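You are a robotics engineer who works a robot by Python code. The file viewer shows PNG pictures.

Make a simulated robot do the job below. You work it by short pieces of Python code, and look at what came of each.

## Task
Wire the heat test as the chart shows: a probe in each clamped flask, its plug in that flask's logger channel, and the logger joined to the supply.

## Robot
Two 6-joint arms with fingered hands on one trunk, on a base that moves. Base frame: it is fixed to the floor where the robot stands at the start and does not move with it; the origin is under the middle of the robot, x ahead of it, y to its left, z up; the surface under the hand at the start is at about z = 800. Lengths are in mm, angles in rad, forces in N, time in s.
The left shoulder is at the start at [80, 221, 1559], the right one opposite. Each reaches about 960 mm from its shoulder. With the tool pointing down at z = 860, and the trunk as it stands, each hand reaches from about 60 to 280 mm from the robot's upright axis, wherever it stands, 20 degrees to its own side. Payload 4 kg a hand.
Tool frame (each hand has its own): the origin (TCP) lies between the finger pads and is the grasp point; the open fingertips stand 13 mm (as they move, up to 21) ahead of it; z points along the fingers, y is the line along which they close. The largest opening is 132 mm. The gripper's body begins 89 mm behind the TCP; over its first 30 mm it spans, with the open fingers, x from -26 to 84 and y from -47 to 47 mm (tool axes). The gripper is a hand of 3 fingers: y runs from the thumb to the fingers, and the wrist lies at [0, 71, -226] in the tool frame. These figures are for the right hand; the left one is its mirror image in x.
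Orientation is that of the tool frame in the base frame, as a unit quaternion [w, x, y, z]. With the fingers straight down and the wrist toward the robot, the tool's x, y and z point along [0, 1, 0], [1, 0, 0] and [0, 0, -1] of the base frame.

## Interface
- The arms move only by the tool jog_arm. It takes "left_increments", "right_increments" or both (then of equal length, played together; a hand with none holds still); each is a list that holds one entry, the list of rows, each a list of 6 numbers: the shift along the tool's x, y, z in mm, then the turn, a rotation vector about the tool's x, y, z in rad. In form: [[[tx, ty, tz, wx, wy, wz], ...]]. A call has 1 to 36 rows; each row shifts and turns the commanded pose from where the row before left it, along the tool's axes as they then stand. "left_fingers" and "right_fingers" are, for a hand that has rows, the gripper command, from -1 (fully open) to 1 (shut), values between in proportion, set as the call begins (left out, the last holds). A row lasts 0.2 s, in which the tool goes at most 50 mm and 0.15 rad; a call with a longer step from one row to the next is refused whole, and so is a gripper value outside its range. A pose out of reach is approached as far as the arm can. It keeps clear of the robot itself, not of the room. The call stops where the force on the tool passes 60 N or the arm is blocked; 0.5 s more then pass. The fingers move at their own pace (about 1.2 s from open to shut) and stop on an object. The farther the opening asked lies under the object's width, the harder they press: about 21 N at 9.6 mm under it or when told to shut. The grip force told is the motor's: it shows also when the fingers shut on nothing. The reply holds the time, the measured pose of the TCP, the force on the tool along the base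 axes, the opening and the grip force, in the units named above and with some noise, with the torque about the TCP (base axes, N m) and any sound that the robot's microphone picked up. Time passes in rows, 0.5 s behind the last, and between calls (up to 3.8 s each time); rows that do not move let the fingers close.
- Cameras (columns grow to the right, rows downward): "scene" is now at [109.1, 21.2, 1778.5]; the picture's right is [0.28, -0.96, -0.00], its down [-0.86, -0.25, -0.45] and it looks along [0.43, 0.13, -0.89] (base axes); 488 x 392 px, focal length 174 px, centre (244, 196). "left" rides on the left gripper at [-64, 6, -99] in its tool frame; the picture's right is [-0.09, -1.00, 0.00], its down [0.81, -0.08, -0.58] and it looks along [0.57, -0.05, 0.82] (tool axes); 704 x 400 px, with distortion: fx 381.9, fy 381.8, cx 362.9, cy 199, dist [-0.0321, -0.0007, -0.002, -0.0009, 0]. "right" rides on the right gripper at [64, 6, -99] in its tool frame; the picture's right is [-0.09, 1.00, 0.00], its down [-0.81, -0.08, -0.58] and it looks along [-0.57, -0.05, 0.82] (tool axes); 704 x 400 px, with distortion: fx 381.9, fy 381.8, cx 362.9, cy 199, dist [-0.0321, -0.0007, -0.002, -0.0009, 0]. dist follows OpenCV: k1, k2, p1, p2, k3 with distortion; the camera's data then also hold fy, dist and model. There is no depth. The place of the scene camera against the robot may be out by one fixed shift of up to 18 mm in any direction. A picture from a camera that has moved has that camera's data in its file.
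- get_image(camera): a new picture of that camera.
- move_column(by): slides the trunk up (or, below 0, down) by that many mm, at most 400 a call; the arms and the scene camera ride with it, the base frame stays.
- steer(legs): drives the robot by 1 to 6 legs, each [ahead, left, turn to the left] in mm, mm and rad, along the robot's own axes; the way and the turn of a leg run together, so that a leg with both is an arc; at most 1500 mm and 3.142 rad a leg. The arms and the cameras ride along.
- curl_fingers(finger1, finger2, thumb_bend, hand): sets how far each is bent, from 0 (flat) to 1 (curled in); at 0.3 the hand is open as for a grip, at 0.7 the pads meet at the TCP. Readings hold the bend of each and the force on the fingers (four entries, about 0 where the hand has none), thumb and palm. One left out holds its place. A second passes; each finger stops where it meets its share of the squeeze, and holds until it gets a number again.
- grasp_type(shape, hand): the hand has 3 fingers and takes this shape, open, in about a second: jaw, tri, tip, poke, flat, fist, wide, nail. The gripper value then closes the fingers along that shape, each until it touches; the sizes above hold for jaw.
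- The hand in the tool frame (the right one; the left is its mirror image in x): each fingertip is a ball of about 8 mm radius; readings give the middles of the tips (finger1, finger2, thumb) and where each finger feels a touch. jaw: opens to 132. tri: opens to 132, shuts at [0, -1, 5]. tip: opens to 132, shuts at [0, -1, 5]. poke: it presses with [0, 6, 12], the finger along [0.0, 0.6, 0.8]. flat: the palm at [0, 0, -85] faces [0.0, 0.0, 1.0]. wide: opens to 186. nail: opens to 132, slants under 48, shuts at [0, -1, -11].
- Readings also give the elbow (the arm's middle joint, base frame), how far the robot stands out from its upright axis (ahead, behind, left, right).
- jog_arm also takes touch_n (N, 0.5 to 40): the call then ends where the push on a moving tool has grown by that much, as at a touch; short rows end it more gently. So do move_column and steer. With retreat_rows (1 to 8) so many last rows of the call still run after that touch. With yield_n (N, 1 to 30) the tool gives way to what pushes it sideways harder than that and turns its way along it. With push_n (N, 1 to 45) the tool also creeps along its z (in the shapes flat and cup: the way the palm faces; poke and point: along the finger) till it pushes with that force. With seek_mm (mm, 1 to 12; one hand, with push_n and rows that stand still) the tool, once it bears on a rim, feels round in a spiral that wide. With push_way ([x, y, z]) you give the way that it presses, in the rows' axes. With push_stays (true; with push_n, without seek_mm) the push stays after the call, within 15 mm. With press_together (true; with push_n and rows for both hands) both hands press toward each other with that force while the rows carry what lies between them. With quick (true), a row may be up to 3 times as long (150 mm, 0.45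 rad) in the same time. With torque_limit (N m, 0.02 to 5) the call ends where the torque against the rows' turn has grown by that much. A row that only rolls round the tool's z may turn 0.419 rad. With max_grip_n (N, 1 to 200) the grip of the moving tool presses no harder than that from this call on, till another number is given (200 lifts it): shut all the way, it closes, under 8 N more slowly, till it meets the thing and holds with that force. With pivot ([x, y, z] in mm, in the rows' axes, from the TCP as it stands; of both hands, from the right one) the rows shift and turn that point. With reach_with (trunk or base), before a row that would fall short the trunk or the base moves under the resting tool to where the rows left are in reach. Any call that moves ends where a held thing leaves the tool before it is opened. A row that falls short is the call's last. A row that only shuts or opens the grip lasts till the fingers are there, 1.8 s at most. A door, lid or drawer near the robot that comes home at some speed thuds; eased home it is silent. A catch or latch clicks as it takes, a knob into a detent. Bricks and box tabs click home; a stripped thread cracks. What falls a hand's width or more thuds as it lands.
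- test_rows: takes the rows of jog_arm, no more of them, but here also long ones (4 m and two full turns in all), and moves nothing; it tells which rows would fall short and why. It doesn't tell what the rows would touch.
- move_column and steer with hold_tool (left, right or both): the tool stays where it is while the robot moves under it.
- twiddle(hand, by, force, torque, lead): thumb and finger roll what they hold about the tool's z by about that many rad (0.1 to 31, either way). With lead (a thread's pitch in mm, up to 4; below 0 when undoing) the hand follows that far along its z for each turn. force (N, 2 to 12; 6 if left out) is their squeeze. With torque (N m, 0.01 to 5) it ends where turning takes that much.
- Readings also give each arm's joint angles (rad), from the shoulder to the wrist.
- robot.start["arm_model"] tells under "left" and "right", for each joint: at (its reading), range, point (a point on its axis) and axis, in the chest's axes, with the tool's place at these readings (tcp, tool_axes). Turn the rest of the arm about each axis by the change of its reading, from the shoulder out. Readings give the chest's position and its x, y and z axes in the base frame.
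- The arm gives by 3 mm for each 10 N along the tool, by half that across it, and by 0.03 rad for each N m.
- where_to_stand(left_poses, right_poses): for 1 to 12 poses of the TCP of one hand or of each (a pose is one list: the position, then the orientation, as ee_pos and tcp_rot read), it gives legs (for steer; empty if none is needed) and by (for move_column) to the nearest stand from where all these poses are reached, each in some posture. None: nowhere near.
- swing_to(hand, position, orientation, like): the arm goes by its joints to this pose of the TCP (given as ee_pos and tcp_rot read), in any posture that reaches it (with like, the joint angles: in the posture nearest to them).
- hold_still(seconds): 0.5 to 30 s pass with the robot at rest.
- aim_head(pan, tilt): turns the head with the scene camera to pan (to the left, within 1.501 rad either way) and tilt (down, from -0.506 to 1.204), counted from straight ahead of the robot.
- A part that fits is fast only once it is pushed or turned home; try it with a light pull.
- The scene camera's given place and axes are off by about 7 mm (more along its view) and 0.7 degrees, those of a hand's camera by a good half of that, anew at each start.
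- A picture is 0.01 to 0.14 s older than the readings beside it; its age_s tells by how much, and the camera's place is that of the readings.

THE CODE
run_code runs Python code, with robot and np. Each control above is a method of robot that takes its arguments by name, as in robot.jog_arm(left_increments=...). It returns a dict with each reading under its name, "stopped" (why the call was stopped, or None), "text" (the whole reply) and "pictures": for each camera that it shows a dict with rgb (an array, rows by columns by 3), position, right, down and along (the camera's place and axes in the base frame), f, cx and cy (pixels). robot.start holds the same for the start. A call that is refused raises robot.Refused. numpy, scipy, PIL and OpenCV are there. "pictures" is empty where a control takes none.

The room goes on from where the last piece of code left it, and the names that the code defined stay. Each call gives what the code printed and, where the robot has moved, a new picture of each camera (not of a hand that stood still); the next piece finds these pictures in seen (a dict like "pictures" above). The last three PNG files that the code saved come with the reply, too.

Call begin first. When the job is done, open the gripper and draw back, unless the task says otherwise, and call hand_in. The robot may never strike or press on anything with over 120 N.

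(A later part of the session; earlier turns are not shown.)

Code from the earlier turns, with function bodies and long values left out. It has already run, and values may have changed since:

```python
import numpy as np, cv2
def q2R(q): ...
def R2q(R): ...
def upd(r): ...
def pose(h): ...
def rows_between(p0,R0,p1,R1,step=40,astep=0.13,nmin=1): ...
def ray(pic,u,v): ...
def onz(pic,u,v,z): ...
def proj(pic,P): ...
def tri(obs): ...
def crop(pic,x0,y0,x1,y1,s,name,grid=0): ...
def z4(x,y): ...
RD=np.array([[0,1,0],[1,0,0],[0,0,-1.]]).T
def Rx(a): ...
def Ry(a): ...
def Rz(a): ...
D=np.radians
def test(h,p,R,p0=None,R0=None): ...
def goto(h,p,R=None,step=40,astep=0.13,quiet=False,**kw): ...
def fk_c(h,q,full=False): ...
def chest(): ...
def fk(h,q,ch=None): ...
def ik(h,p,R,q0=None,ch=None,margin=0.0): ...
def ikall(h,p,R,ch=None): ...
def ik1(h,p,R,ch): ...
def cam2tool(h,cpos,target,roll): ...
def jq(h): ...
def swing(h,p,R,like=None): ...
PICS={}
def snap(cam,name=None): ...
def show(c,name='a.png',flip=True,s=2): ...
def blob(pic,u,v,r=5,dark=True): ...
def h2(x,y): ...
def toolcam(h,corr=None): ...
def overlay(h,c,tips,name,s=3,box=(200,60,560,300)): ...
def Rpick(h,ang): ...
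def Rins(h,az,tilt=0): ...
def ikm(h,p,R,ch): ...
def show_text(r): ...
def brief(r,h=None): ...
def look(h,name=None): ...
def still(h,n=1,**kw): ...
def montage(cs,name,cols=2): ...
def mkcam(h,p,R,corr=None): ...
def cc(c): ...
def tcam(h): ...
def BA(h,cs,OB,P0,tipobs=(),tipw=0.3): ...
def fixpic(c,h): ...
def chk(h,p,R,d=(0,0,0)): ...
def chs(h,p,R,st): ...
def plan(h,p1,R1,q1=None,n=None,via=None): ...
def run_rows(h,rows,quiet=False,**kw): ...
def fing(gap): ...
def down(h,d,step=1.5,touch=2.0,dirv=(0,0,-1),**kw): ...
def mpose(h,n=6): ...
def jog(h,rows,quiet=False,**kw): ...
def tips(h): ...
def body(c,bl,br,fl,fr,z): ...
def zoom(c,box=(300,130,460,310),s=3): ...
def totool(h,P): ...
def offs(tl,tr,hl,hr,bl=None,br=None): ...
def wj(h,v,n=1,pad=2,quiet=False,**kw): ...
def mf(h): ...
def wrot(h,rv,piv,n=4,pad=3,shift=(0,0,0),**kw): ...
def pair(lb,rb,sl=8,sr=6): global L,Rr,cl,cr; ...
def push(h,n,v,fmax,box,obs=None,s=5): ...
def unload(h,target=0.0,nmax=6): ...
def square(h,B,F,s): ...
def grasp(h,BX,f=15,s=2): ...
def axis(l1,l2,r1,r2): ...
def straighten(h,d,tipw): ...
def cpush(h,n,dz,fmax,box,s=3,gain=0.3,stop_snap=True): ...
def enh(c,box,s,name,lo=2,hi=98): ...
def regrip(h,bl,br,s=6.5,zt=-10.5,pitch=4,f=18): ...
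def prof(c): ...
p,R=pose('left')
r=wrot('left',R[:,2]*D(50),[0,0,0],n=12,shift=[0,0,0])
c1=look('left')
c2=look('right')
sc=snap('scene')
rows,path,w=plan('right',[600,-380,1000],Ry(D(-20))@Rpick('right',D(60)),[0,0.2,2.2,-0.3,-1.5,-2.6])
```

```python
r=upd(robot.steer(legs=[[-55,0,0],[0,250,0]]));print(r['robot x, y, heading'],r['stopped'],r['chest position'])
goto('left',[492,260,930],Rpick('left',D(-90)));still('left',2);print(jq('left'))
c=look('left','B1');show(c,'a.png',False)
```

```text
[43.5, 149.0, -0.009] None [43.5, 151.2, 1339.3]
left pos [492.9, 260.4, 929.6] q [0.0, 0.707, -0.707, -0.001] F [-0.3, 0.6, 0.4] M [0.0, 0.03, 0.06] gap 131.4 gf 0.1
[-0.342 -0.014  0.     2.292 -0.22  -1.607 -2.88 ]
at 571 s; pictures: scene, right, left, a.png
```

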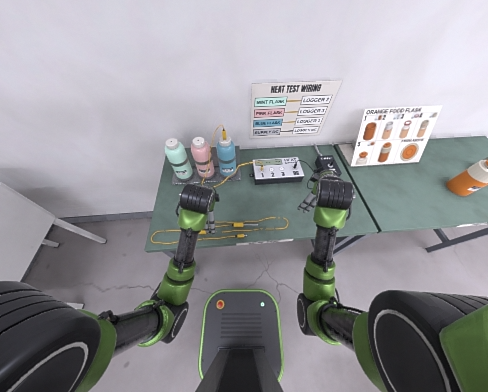

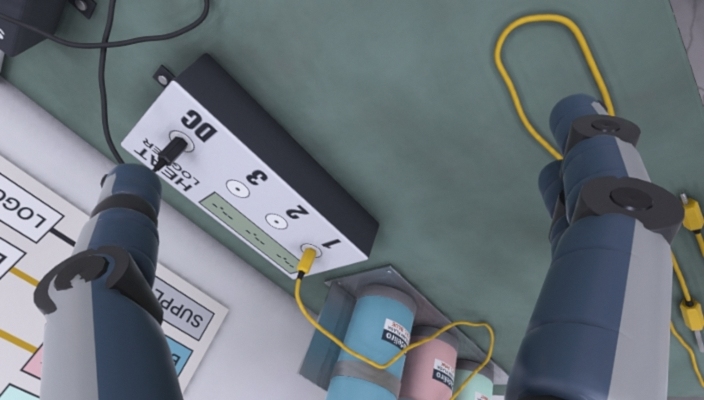

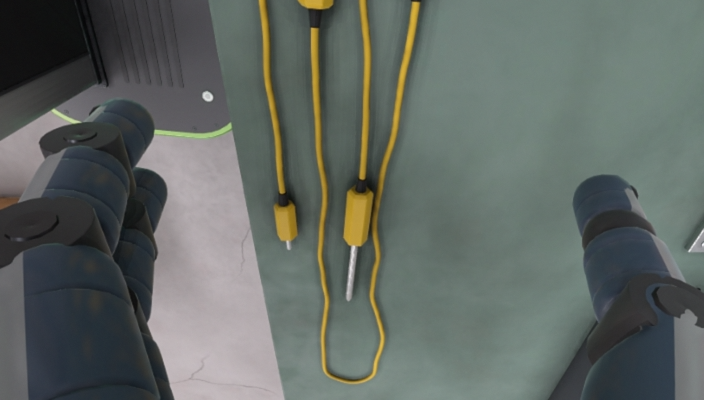

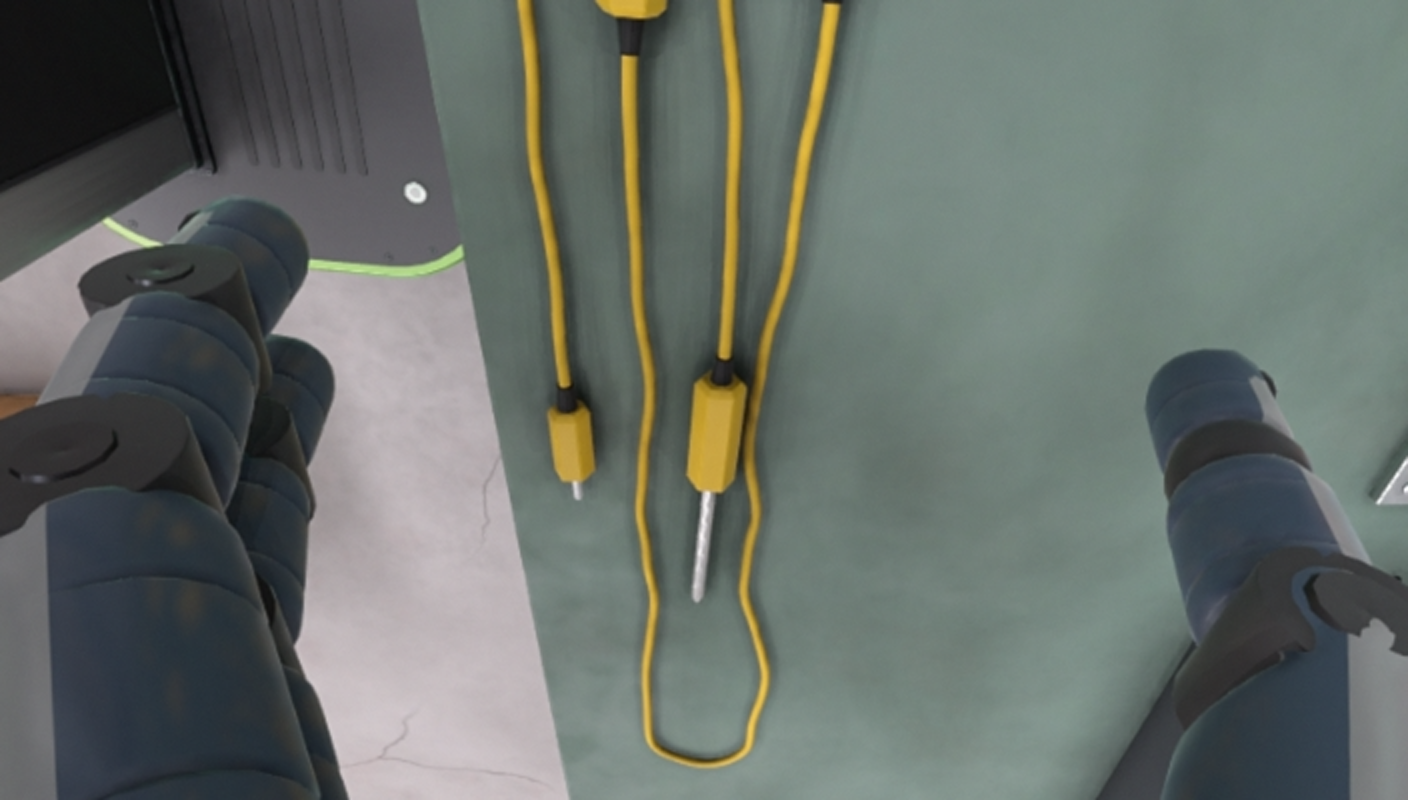

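```python
for st in [(43,150,1340),(43,250,1340),(43,320,1340)]:
    print(st,[chs('right',[462,310,z],Rpick('right',D(90)),st) for z in (798,950)],chs('right',[815,338,1160],Rins('right',D(20)),st),chs('right',[815,338,1070],Rins('right',D(20)),st))
    p,R=cam2tool('left',[760,600,1160],[808,335,1075],D(170));print('  ',p,chs('left',p,R,st))
```

```text
(43, 150, 1340) [[[-0.95, 0.24, 1.55, -0.56, -1.37, -2.2]], [[-0.95, 0.37, 1.83, -0.55, -1.72, -2.42]]] [[-0.48, 0.61, 1.37, 1.0, -0.69, 0.69]] [[-0.48, 0.56, 1.2, 1.29, -0.59, 0.34]]
   [ 781.087  490.617 1120.727] [[0.4, 0.97, 1.15, 0.63, -1.54, -2.93]]
(43, 250, 1340) [[[-0.8, 0.04, 1.8, -0.49, -1.35, -2.35]], [[-0.8, 0.19, 2.09, -0.48, -1.74, -2.56]]] [[-0.31, 0.51, 1.55, 1.09, -0.86, 0.67]] [[-0.31, 0.44, 1.38, 1.29, -0.77, 0.38]]
   [ 781.087  490.617 1120.727] [[0.24, 0.88, 1.33, 0.54, -1.55, -2.77]]
(43, 320, 1340) [[[-0.66, -0.08, 1.94, -0.42, -1.3, -2.49]], [[-0.66, 0.08, 2.24, -0.41, -1.72, -2.67]]] [[-0.19, 0.47, 1.62, 1.17, -0.97, 0.65]] [[-0.19, 0.39, 1.46, 1.33, -0.9, 0.37]]
   [ 781.087  490.617 1120.727] [[0.13, 0.85, 1.4, 0.47, -1.54, -2.68]]
at 571 s; pictures: none, as the robot has not moved
```

```python
rows,path,w=plan('left',[580,520,1100],Ry(D(-40))@Rz(D(-130))@RD,[0.3,0.2,2.3,-0.1,-1.4,-2.5]);print(len(rows),w,path[-1][2])
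if w<2: run_rows('left',rows)
r=upd(robot.steer(legs=[[0,100,0]]));print(r['robot x, y, heading'],r['stopped'],r['chest position'])
rows,path,w=plan('right',[465,270,930],Rpick('right',D(90)),[-0.75,0.15,2.1,-0.45,-1.7,-2.56]);print(len(rows),w,path[-1][2])
if w<2: run_rows('right',rows)
still('right',2);c=look('right','C1');show(c,'a.png',False)
```

```text
10 0.006600661871930429 [ 0.339  0.124  0.     2.459 -0.207 -1.353 -2.48 ]
left pos [578.6, 520.6, 1101.0] q [-0.118, 0.883, -0.319, 0.323] F [0.2, 0.6, -0.5] M [0.0, -0.01, 0.01] gap 131.4 gf 0.0
[ 0.342  0.117  0.     2.482 -0.208 -1.361 -2.48 ]
[45.2, 249.2, -0.004] None [44.7, 252.2, 1339.7]
10 0.002929789445586964 [-0.72   0.101  0.     2.146 -0.434 -1.672 -2.601]
right pos [465.7, 268.0, 931.6] q [0.002, -0.705, 0.709, -0.003] F [-0.1, 0.7, 0.3] M [-0.01, -0.01, -0.01] gap 131.7 gf 0.0
[-0.73   0.096  0.     2.164 -0.449 -1.681 -2.599]
at 579 s; pictures: scene, right, left, a.png
```

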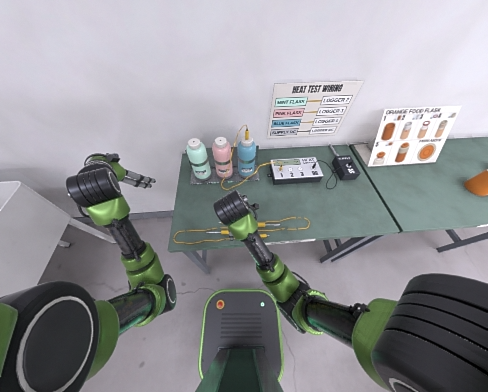

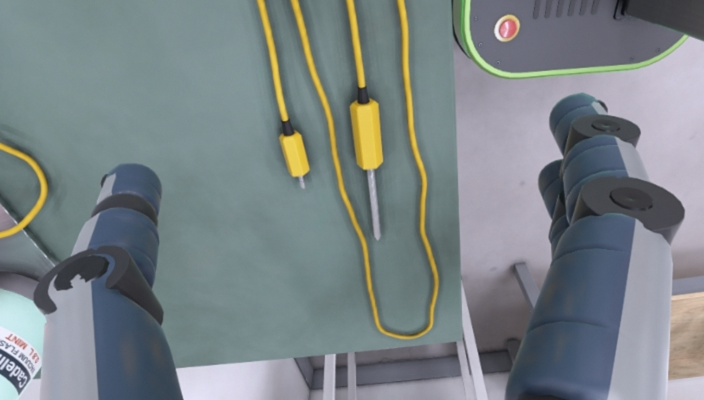

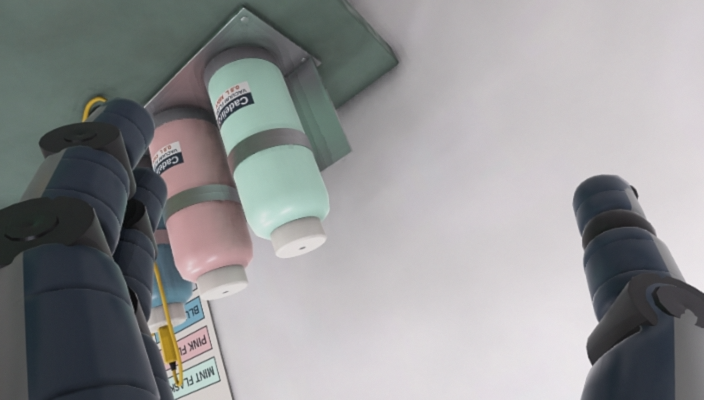

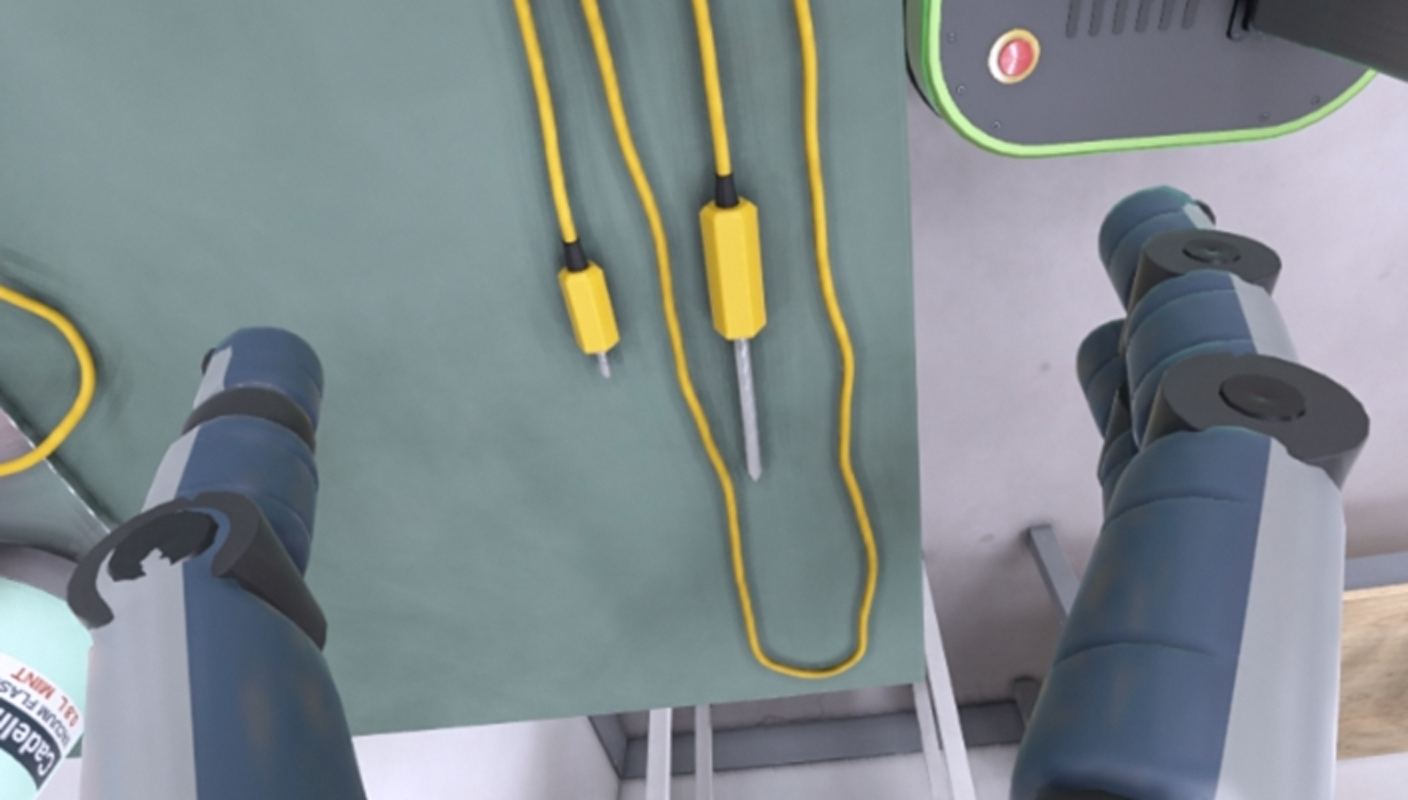

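```python
c=cc(PICS['C1'])
B,F=body(c,h2(700,212),h2(757,208),h2(713,329),h2(767,324),808)
d=(F-B)/np.linalg.norm(F-B);g=B+15*d;ang=np.arctan2(d[1],d[0]);R=Rpick('right',ang)
goto('right',[g[0],g[1],900],R,right_fingers=fing(22));still('right',3)
goto('right',[g[0],g[1],826],R,step=15);still('right',2)
c=look('right','C2');crop(c,240,60,480,300,4,'a.png',10)
```

```text
back [463.026 293.06  808.   ] front [463.038 335.003 808.   ] len 41.9 w 17.8 18.6 ang 90.0
right pos [461.9, 308.9, 900.8] q [0.002, 0.708, -0.706, -0.001] F [0.2, -0.3, -0.1] M [-0.04, 0.0, 0.01] gap 81.0 gf 0.0
right pos [461.7, 308.6, 825.4] q [0.002, -0.705, 0.709, 0.001] F [-0.6, 0.4, 0.4] M [0.03, -0.01, 0.0] gap 21.8 gf 0.0
at 583 s; pictures: scene, right, a.png
```

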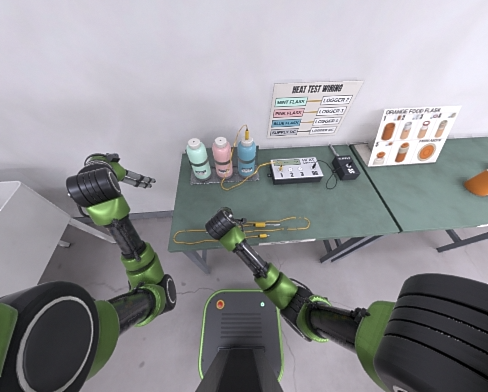

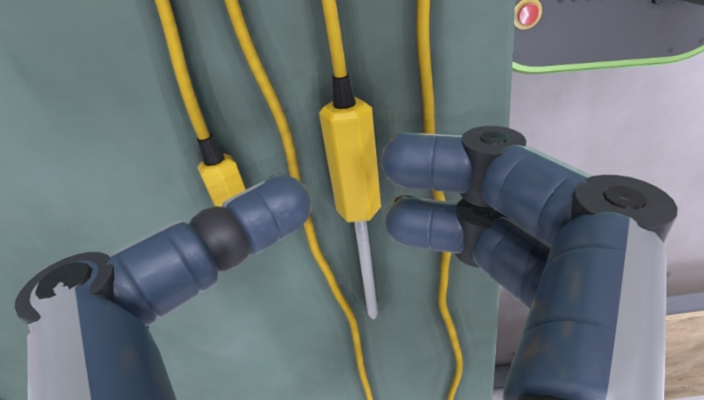

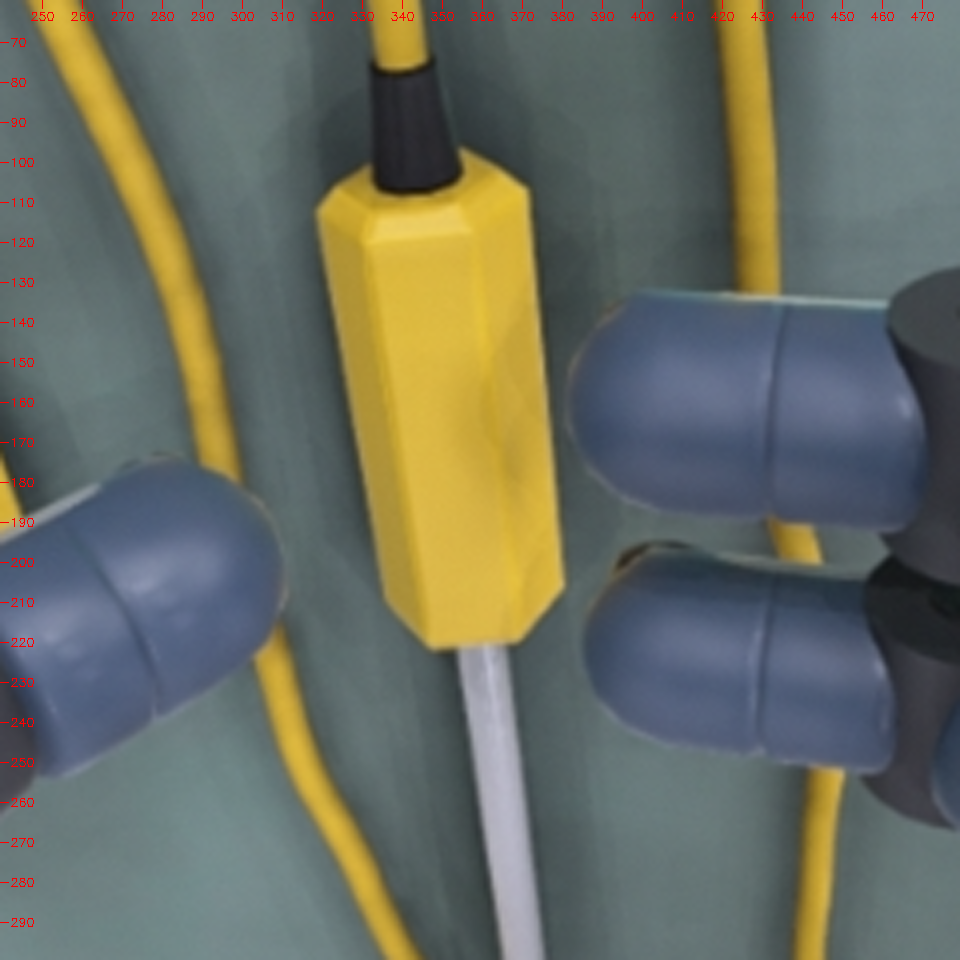

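```python
print(pose('right'), pose('left'))
```

```text
(array([461.9, 308.7, 825.5]), array([[-0.006, -1.   ,  0.001],
       [-1.   ,  0.006,  0.007],
       [-0.007, -0.001, -1.   ]])) (array([ 580.6,  619.8, 1100. ]), array([[ 0.588, -0.487,  0.646],
       [-0.64 , -0.768,  0.004],
       [ 0.495, -0.416, -0.763]]))
at 583 s; pictures: none, as the robot has not moved
```

```python
c=look('right');show(c,'a.png',2) if 'show' in globals() else None
r=down('right',30,step=1,touch=2.5);tips('right')
c=look('right','C3');show(c,'b.png',2)
```

```text
right pos [462.6, 309.1, 800.4] q [0.003, -0.706, 0.709, 0.002] F [-0.6, 1.2, 0.6] M [-0.01, 0.03, 0.0] gap 22.6 gf 0.1
STOPPED stopped in row 29 (right hand): the force on the tool changed by as much as was asked; the commanded pose now lies on the row's line, as far along as the tool got
stopped in row 29 (right hand): the force on the tool changed by as much as was asked; the commanded pose now lies on the row's line, as far along as the tool got
tips [[11.4, 18.7, -10.4], [-12.6, 19.2, -10.6], [0.0, -19.9, -11.9]] ff [0.1, 0.0, 0.0, 0.0, 0.0, 0.0] gap 22.6 gf 0.1 []
at 589 s; pictures: scene, right, a.png, b.png
```

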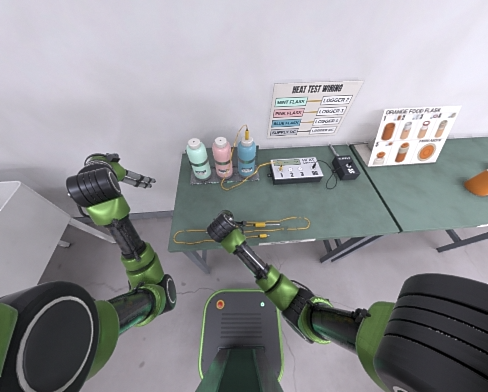

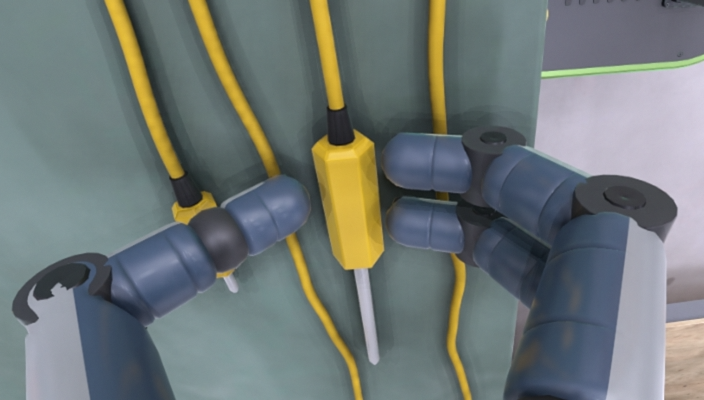

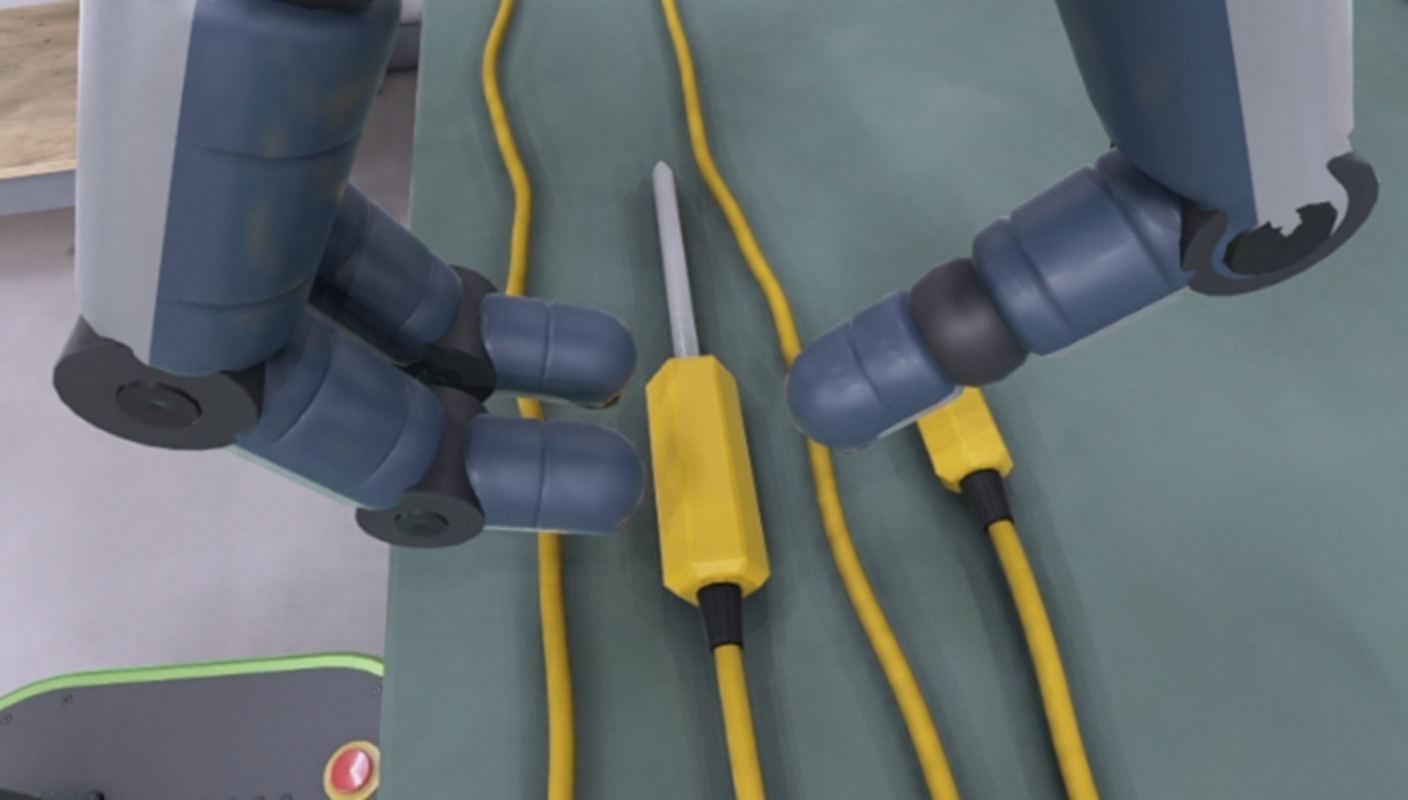

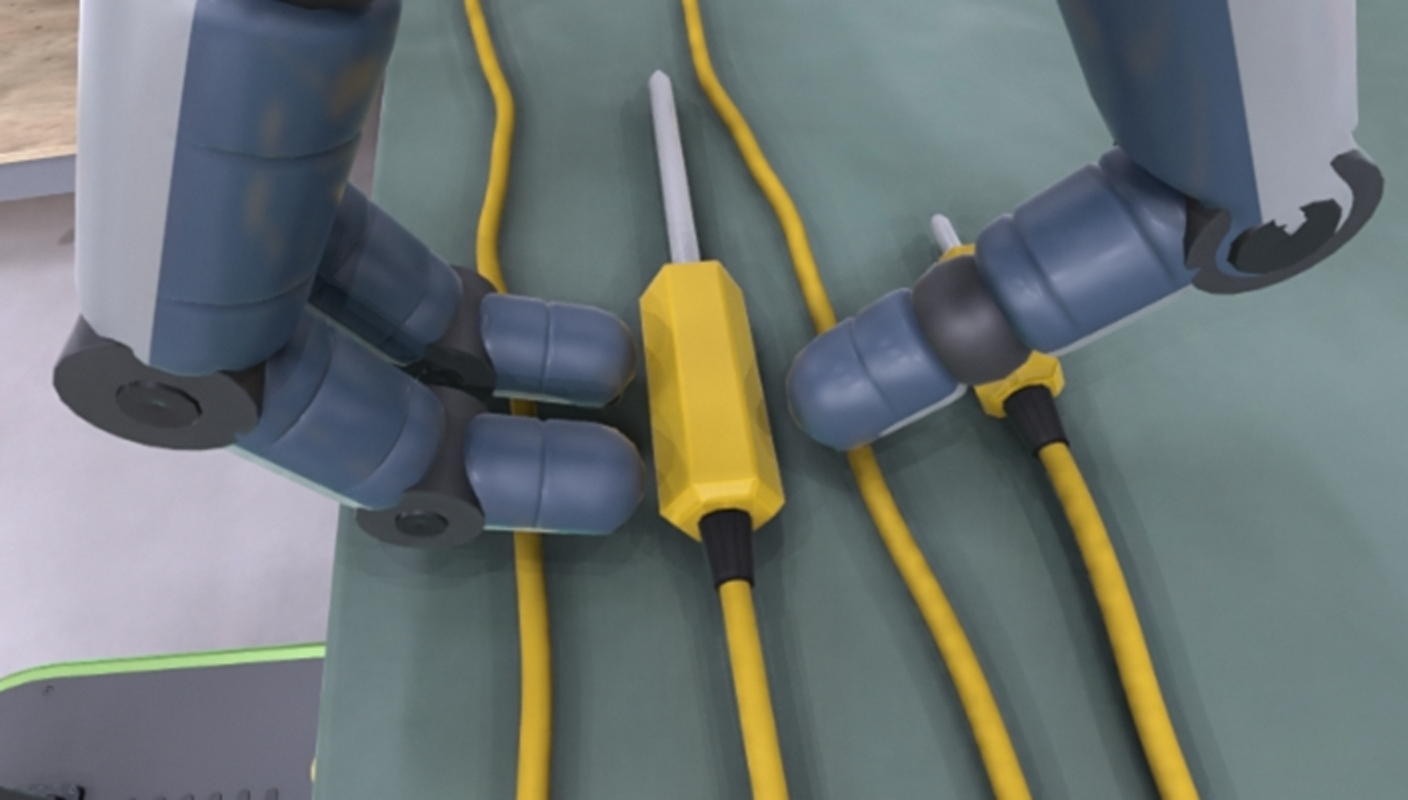

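```python
c=snap('scene');crop(c,160,120,380,270,6,'a.png',20)
```

```text
at 589 s; pictures: a.png
```

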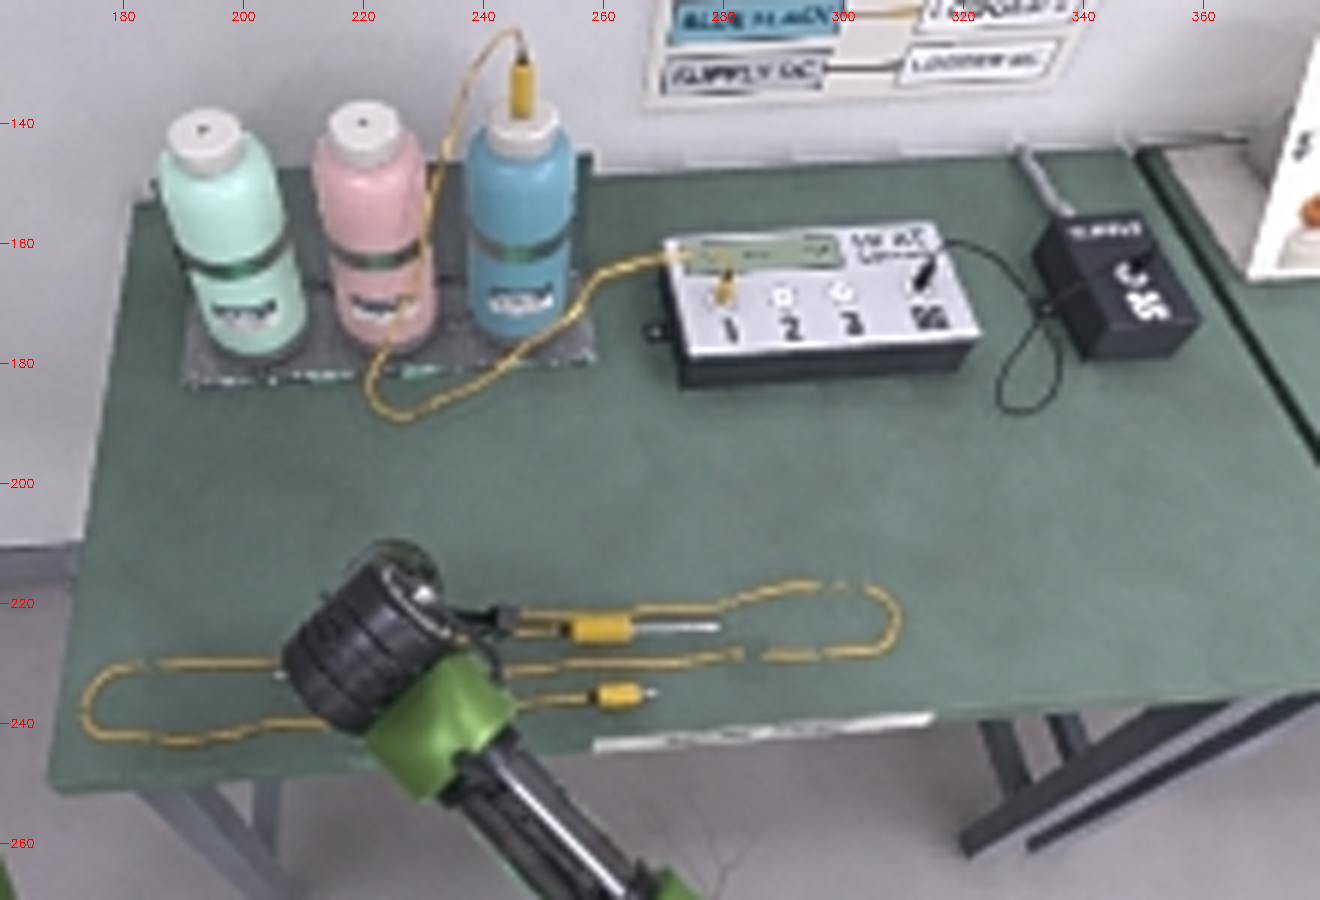

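```python
h='right';BX=(270,80,450,380)
ims=[]
jog(h,[[0]*6]*4,max_grip_n=5,right_fingers=1);tips(h);ims.append(zoom(look(h),BX,2))
jog(h,[[0,0,-5,0,0,0]]*3+[[0]*6]*2);tips(h);ims.append(zoom(look(h),BX,2))
montage(ims,'a.png',2)
```

```text
right pos [461.9, 309.6, 801.3] q [0.003, -0.706, 0.709, 0.002] F [-0.1, 0.2, 2.3] M [0.0, -0.03, 0.02] gap 10.7 gf 5.0
tips [[11.3, 13.8, -11.3], [-12.1, 13.5, -9.3], [-0.2, -15.1, -12.1]] ff [2.6, 3.5, 0.1, 0.1, 5.8, 0.0] gap 10.7 gf 5.0 ['right_touch: [[12.5, 8.1, -7.3], [-10.3, 8.5, -6.3], [0.4, -9.0, -7.8]]']
right pos [463.0, 308.9, 815.1] q [0.003, -0.706, 0.709, 0.002] F [0.6, 0.7, -0.7] M [0.02, 0.01, 0.01] gap 9.1 gf 4.4
tips [[12.2, 13.2, -11.3], [-12.1, 12.8, -10.3], [0.0, -12.7, -12.2]] ff [2.0, 2.3, 0.1, 0.0, 3.7, 0.0] gap 9.1 gf 4.4 ['right_touch: [[12.2, 7.9, -5.4], [-10.6, 7.0, -4.2], [0.6, -7.0, -7.7]]']
at 592 s; pictures: scene, right, a.png
```

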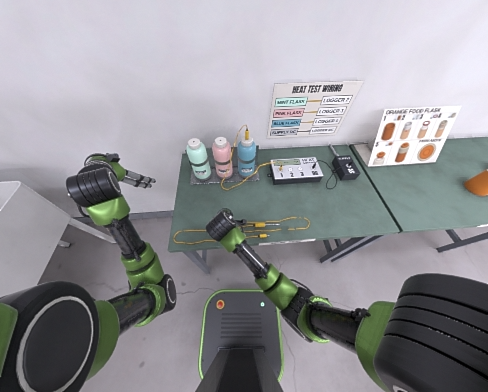

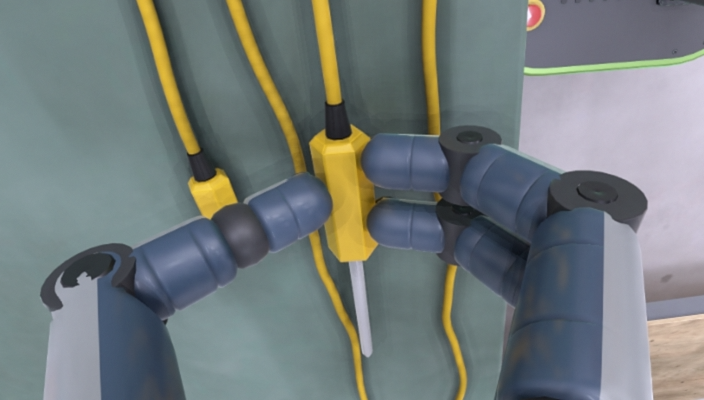

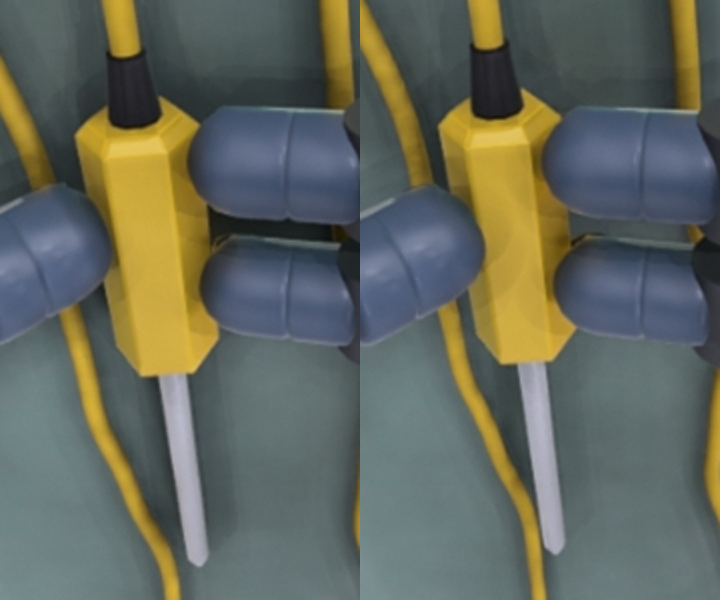

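```python
p,R=pose(h)
rows=[list(R.T@np.array(v,float))+[0,0,0] for v in [[3,0,8],[25,0,1],[35,0,0],[35,0,0],[25,0,-6],[5,0,-8],[0,0,-4]]]
jog(h,rows,max_grip_n=4);tips(h)
show(look(h),'a.png',False)
```

```text
right pos [591.1, 309.4, 806.1] q [0.002, -0.706, 0.708, 0.002] F [0.5, 0.3, -0.5] M [0.0, -0.01, -0.01] gap 9.1 gf 4.0
tips [[12.2, 13.2, -11.3], [-12.1, 12.8, -10.3], [0.0, -12.7, -12.2]] ff [2.2, 2.4, 0.1, 0.1, 3.9, 0.0] gap 9.1 gf 4.0 ['right_touch: [[12.7, 8.2, -5.5], [-11.4, 7.3, -3.9], [-0.1, -6.5, -8.2]]']
at 594 s; pictures: scene, right, a.png
```

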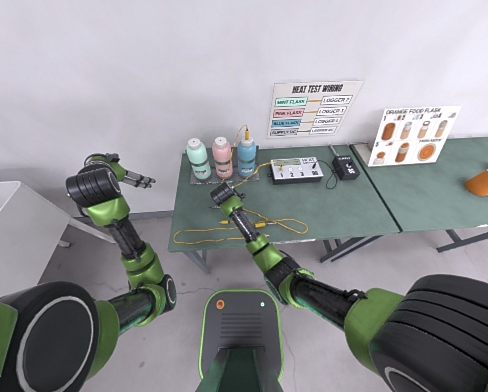

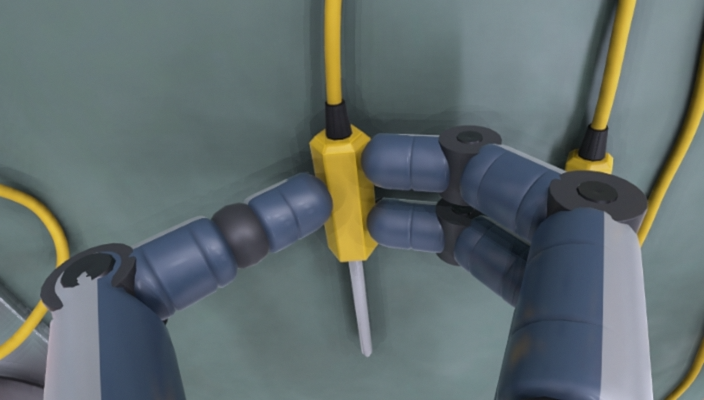

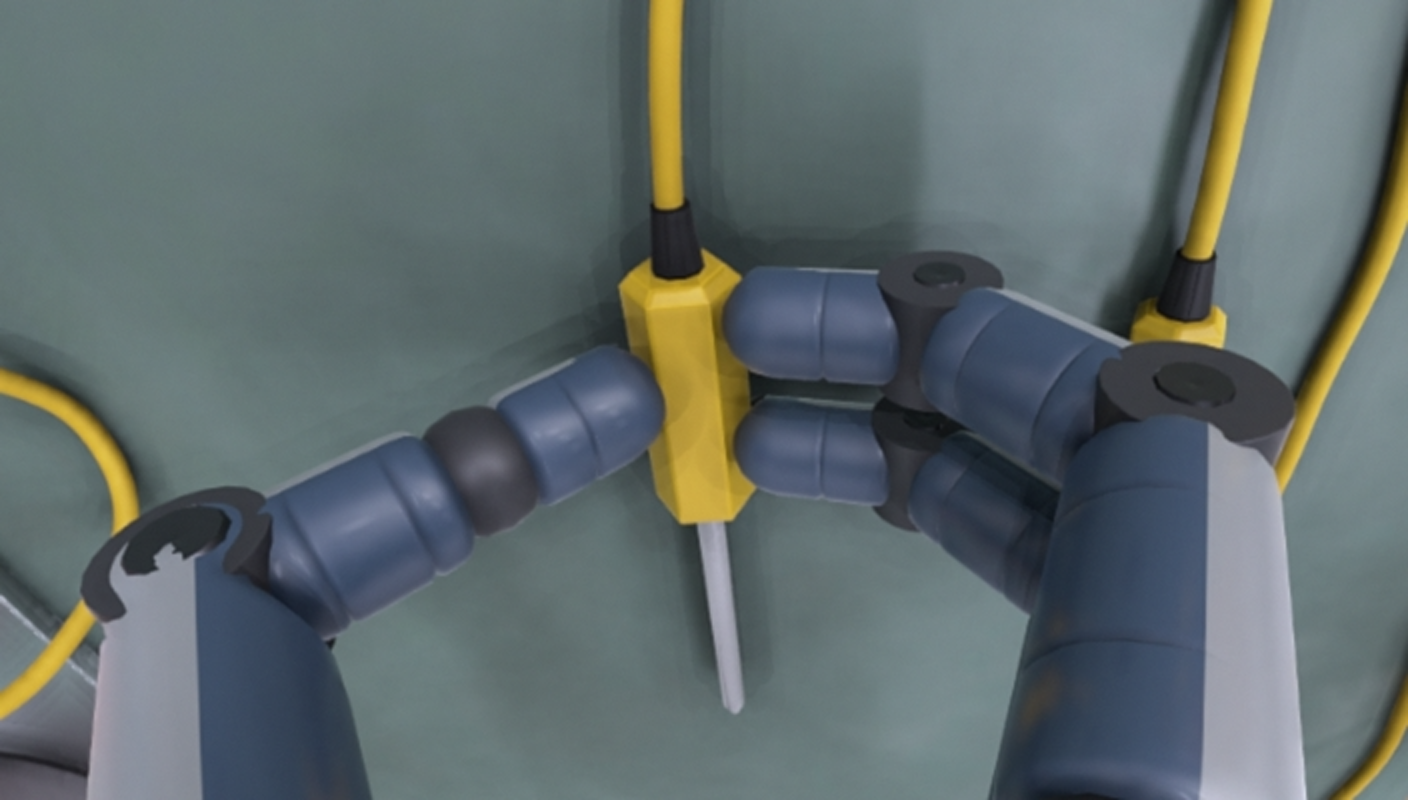

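```python
down(h,8,step=1,touch=1.5)
jog(h,[[0]*6]*4,right_fingers=fing(24),max_grip_n=200);tips(h)
down(h,8,step=0.7,touch=2.5);tips(h)
c=look(h,'C4');crop(c,280,80,440,380,4,'a.png',10)
```

```text
right pos [590.5, 309.9, 804.1] q [0.004, -0.706, 0.709, 0.001] F [0.7, 0.4, -0.6] M [0.0, -0.03, 0.01] gap 9.1 gf 3.7
STOPPED stopped in row 5 (right hand): the force on the tool changed by as much as was asked; the commanded pose now lies on the row's line, as far along as the tool got
stopped in row 5 (right hand): the force on the tool changed by as much as was asked; the commanded pose now lies on the row's line, as far along as the tool got
right pos [590.5, 309.8, 804.2] q [0.003, -0.706, 0.708, 0.001] F [0.0, -0.2, 0.4] M [0.02, 0.0, 0.0] gap 24.2 gf 0.0
tips [[11.5, 20.1, -10.6], [-12.4, 19.7, -10.3], [0.2, -21.0, -11.0]] ff [0.0, 0.0, 0.1, 0.0, 0.0, 0.0] gap 24.2 gf 0.0 []
right pos [591.1, 308.9, 798.3] q [0.003, -0.706, 0.708, 0.001] F [0.9, 0.6, 2.1] M [-0.03, -0.01, 0.04] gap 23.4 gf 0.1
STOPPED stopped in row 11 (right hand): the force on the tool changed by as much as was asked; the commanded pose now lies on the row's line, as far along as the tool got
stopped in row 11 (right hand): the force on the tool changed by as much as was asked; the commanded pose now lies on the row's line, as far along as the tool got
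tips [[11.5, 20.1, -10.6], [-12.4, 19.7, -10.3], [0.2, -21.0, -11.0]] ff [0.0, 0.0, 0.0, 0.0, 1.4, 0.0] gap 23.4 gf 0.1 ['right_touch: [-, -, [3.0, -21.3, -1.0]]']
at 600 s; pictures: scene, right, a.png
```

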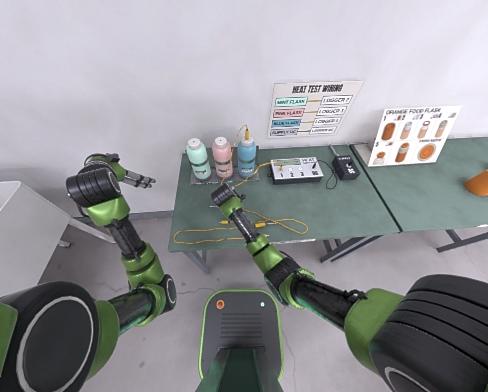

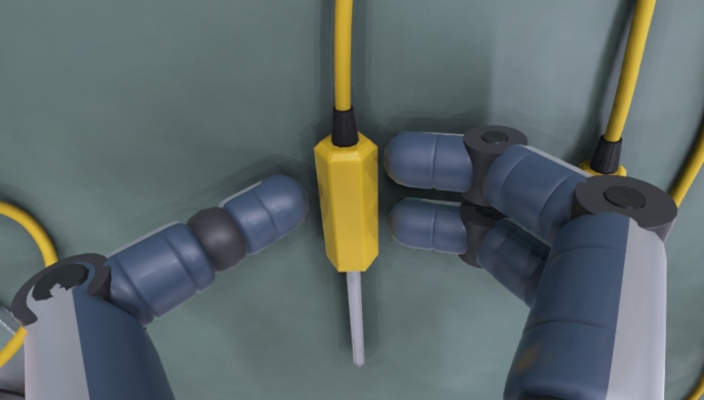

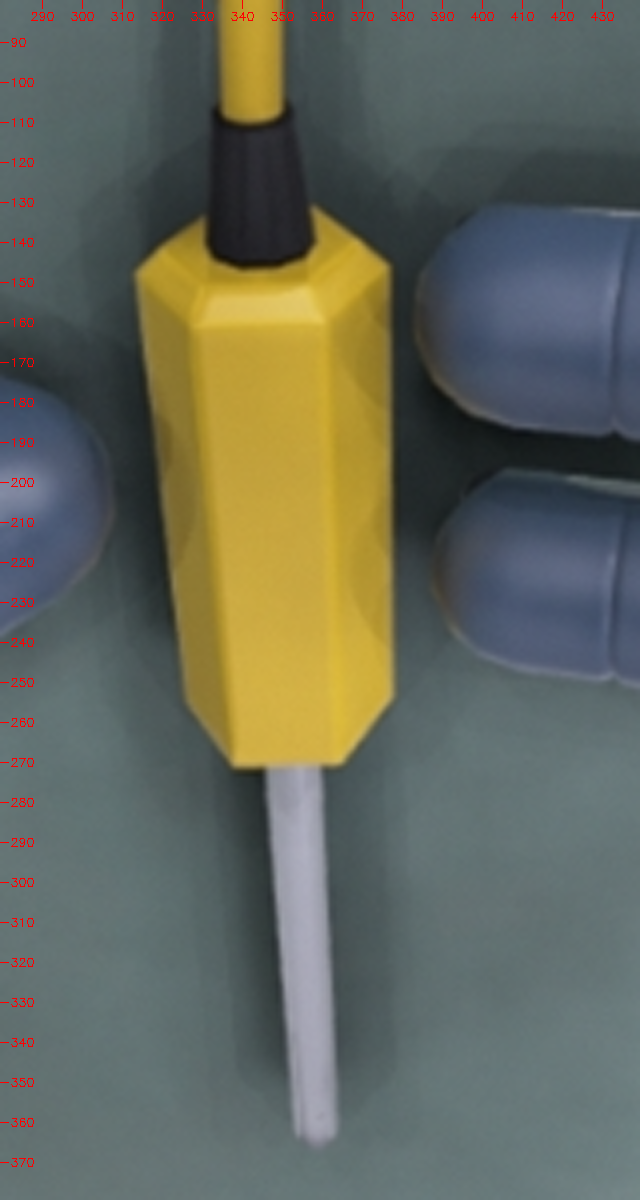

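```python
B,F=body(tcam(h),(313.5,147.5),(377,146),(326,254),(378,253),-9.3)
square(h,B,F,15)
grasp(h,(280,80,440,380),f=16)
```

```text
back [16.217  0.741 -9.3  ] front [-24.264  -1.722  -9.3  ] len 40.6 w 17.7 17.7 ang -176.5
shift [ 1.244 -0.17 ] turn 3.482813936725561
right pos [590.3, 308.9, 797.9] q [0.002, -0.685, 0.728, 0.002] F [0.9, -0.3, 2.2] M [0.03, -0.03, 0.0] gap 14.4 gf 5.4
tips [[11.5, 14.7, -10.8], [-12.0, 13.8, -10.6], [0.4, -16.3, -13.4]] ff [2.2, 1.8, 0.0, 0.1, 5.3, 0.0] gap 14.4 gf 5.4 ['right_touch: [[11.7, 8.2, -10.6], [-11.0, 7.5, -9.9], [-0.2, -11.2, -8.1]]']
tips [[11.5, 14.7, -10.8], [-12.0, 13.8, -10.6], [0.3, -16.1, -11.2]] ff [1.8, 1.5, 0.0, 0.1, 2.9, 0.0] gap 14.0 gf 5.1 ['right_touch: [[12.0, 8.4, -9.5], [-10.9, 8.0, -8.6], [0.8, -9.0, -9.1]]']
right pos [591.0, 308.9, 804.9] q [0.001, -0.685, 0.728, 0.002] F [0.8, 0.2, 0.4] M [0.0, -0.02, 0.04] gap 13.8 gf 16.4
tips [[12.4, 14.9, -11.0], [-11.4, 13.5, -12.1], [0.6, -15.0, -12.4]] ff [5.8, 6.0, 0.0, 0.0, 11.0, 0.1] gap 13.8 gf 16.4 ['right_touch: [[12.1, 7.1, -9.8], [-11.3, 7.5, -10.5], [-0.1, -8.8, -11.3]]']
at 606 s; pictures: scene, right, a.png
```

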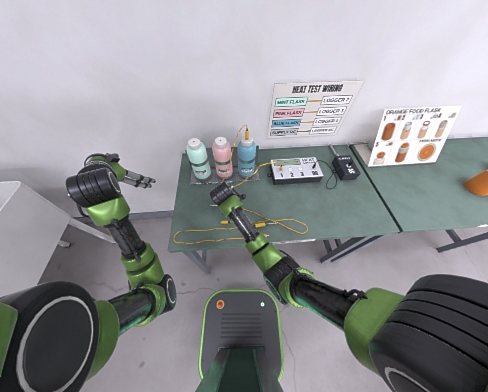

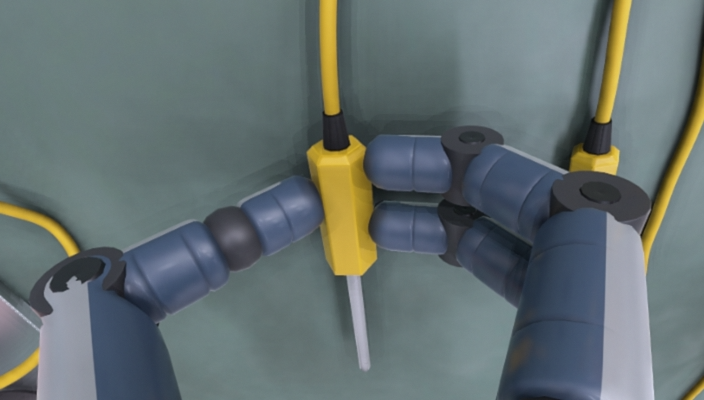

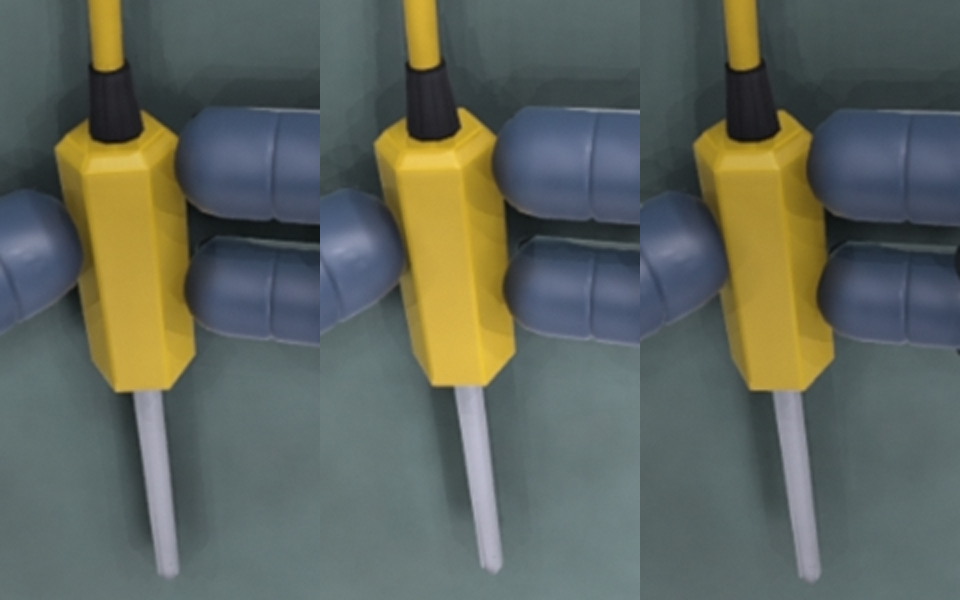

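```python
goto(h,[600,290,900],step=20)
goto(h,[620,250,1100],step=25);tips(h)
c=snap('scene');crop(c,160,120,380,270,6,'a.png',20)
print(jq(h))
rows,path,w=plan(h,[740,320,1200],Rins('right',D(20)),[-0.31,0.5,1.55,1.09,-0.86,0.67]);print(len(rows),w)
for p,R,q in path[::3]: print(p.round(0),(p+R@np.array([-98,0,-8.5])).round(0),q.round(2))
```

```text
right pos [599.6, 290.3, 898.4] q [0.002, -0.685, 0.728, 0.002] F [0.5, -0.2, -0.1] M [-0.02, 0.0, 0.0] gap 13.8 gf 16.4
right pos [621.0, 249.6, 1102.3] q [0.002, -0.685, 0.728, 0.002] F [-0.1, -0.1, 0.0] M [0.01, 0.01, -0.03] gap 12.8 gf 16.0
tips [[12.0, 13.1, -11.0], [-11.4, 13.5, -12.1], [0.6, -15.0, -12.4]] ff [5.8, 5.9, 0.0, 0.0, 11.6, 0.1] gap 12.8 gf 16.0 ['right_touch: [[11.9, 8.4, -9.7], [-11.1, 8.0, -10.3], [0.0, -9.5, -10.9]]']
[-0.487  0.66   0.     1.892 -0.354 -1.902 -2.827]
41 0.0031339561162427453
[ 621.  250. 1102.] [ 627.  347. 1111.] [-0.48  0.66  0.    1.87 -0.35 -1.89 -2.83]
[ 630.  255. 1109.] [ 648.  346. 1141.] [-0.41  0.64  0.    1.93 -0.22 -1.87 -2.6 ]
[ 638.  260. 1117.] [ 668.  338. 1168.] [-0.34  0.61  0.    1.97 -0.08 -1.82 -2.36]
[ 647.  265. 1124.] [ 687.  324. 1192.] [-0.27  0.56  0.    1.99  0.06 -1.76 -2.11]
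[ 656.  270. 1131.] [ 706.  305. 1208.] [-0.21  0.51  0.    2.    0.2  -1.68 -1.87]
[ 665.  275. 1138.] [ 724.  283. 1216.] [-0.17  0.46  0.    1.99  0.32 -1.59 -1.62]
[ 673.  281. 1145.] [ 740.  262. 1215.] [-0.14  0.4   0.    1.97  0.43 -1.5  -1.37]
[ 682.  286. 1152.] [ 754.  244. 1204.] [-0.14  0.36  0.    1.95  0.53 -1.41 -1.12]
[ 691.  291. 1159.] [ 765.  232. 1186.] [-0.16  0.32  0.    1.94  0.61 -1.32 -0.86]
[ 699.  296. 1167.] [ 771.  228. 1164.] [-0.19  0.29  0.    1.92  0.69 -1.24 -0.58]
[ 708.  301. 1174.] [ 771.  234. 1140.] [-0.23  0.28  0.    1.91  0.75 -1.16 -0.28]
[ 717.  306. 1181.] [ 766.  248. 1119.] [-0.27  0.29  0.    1.91  0.81 -1.1   0.03]
[ 725.  311. 1188.] [ 756.  270. 1104.] [-0.31  0.31  0.    1.91  0.86 -1.04  0.36]
[ 734.  317. 1195.] [ 742.  298. 1099.] [-0.33  0.35  0.    1.91  0.9  -0.99  0.69]
at 610 s; pictures: scene, right, a.png
```

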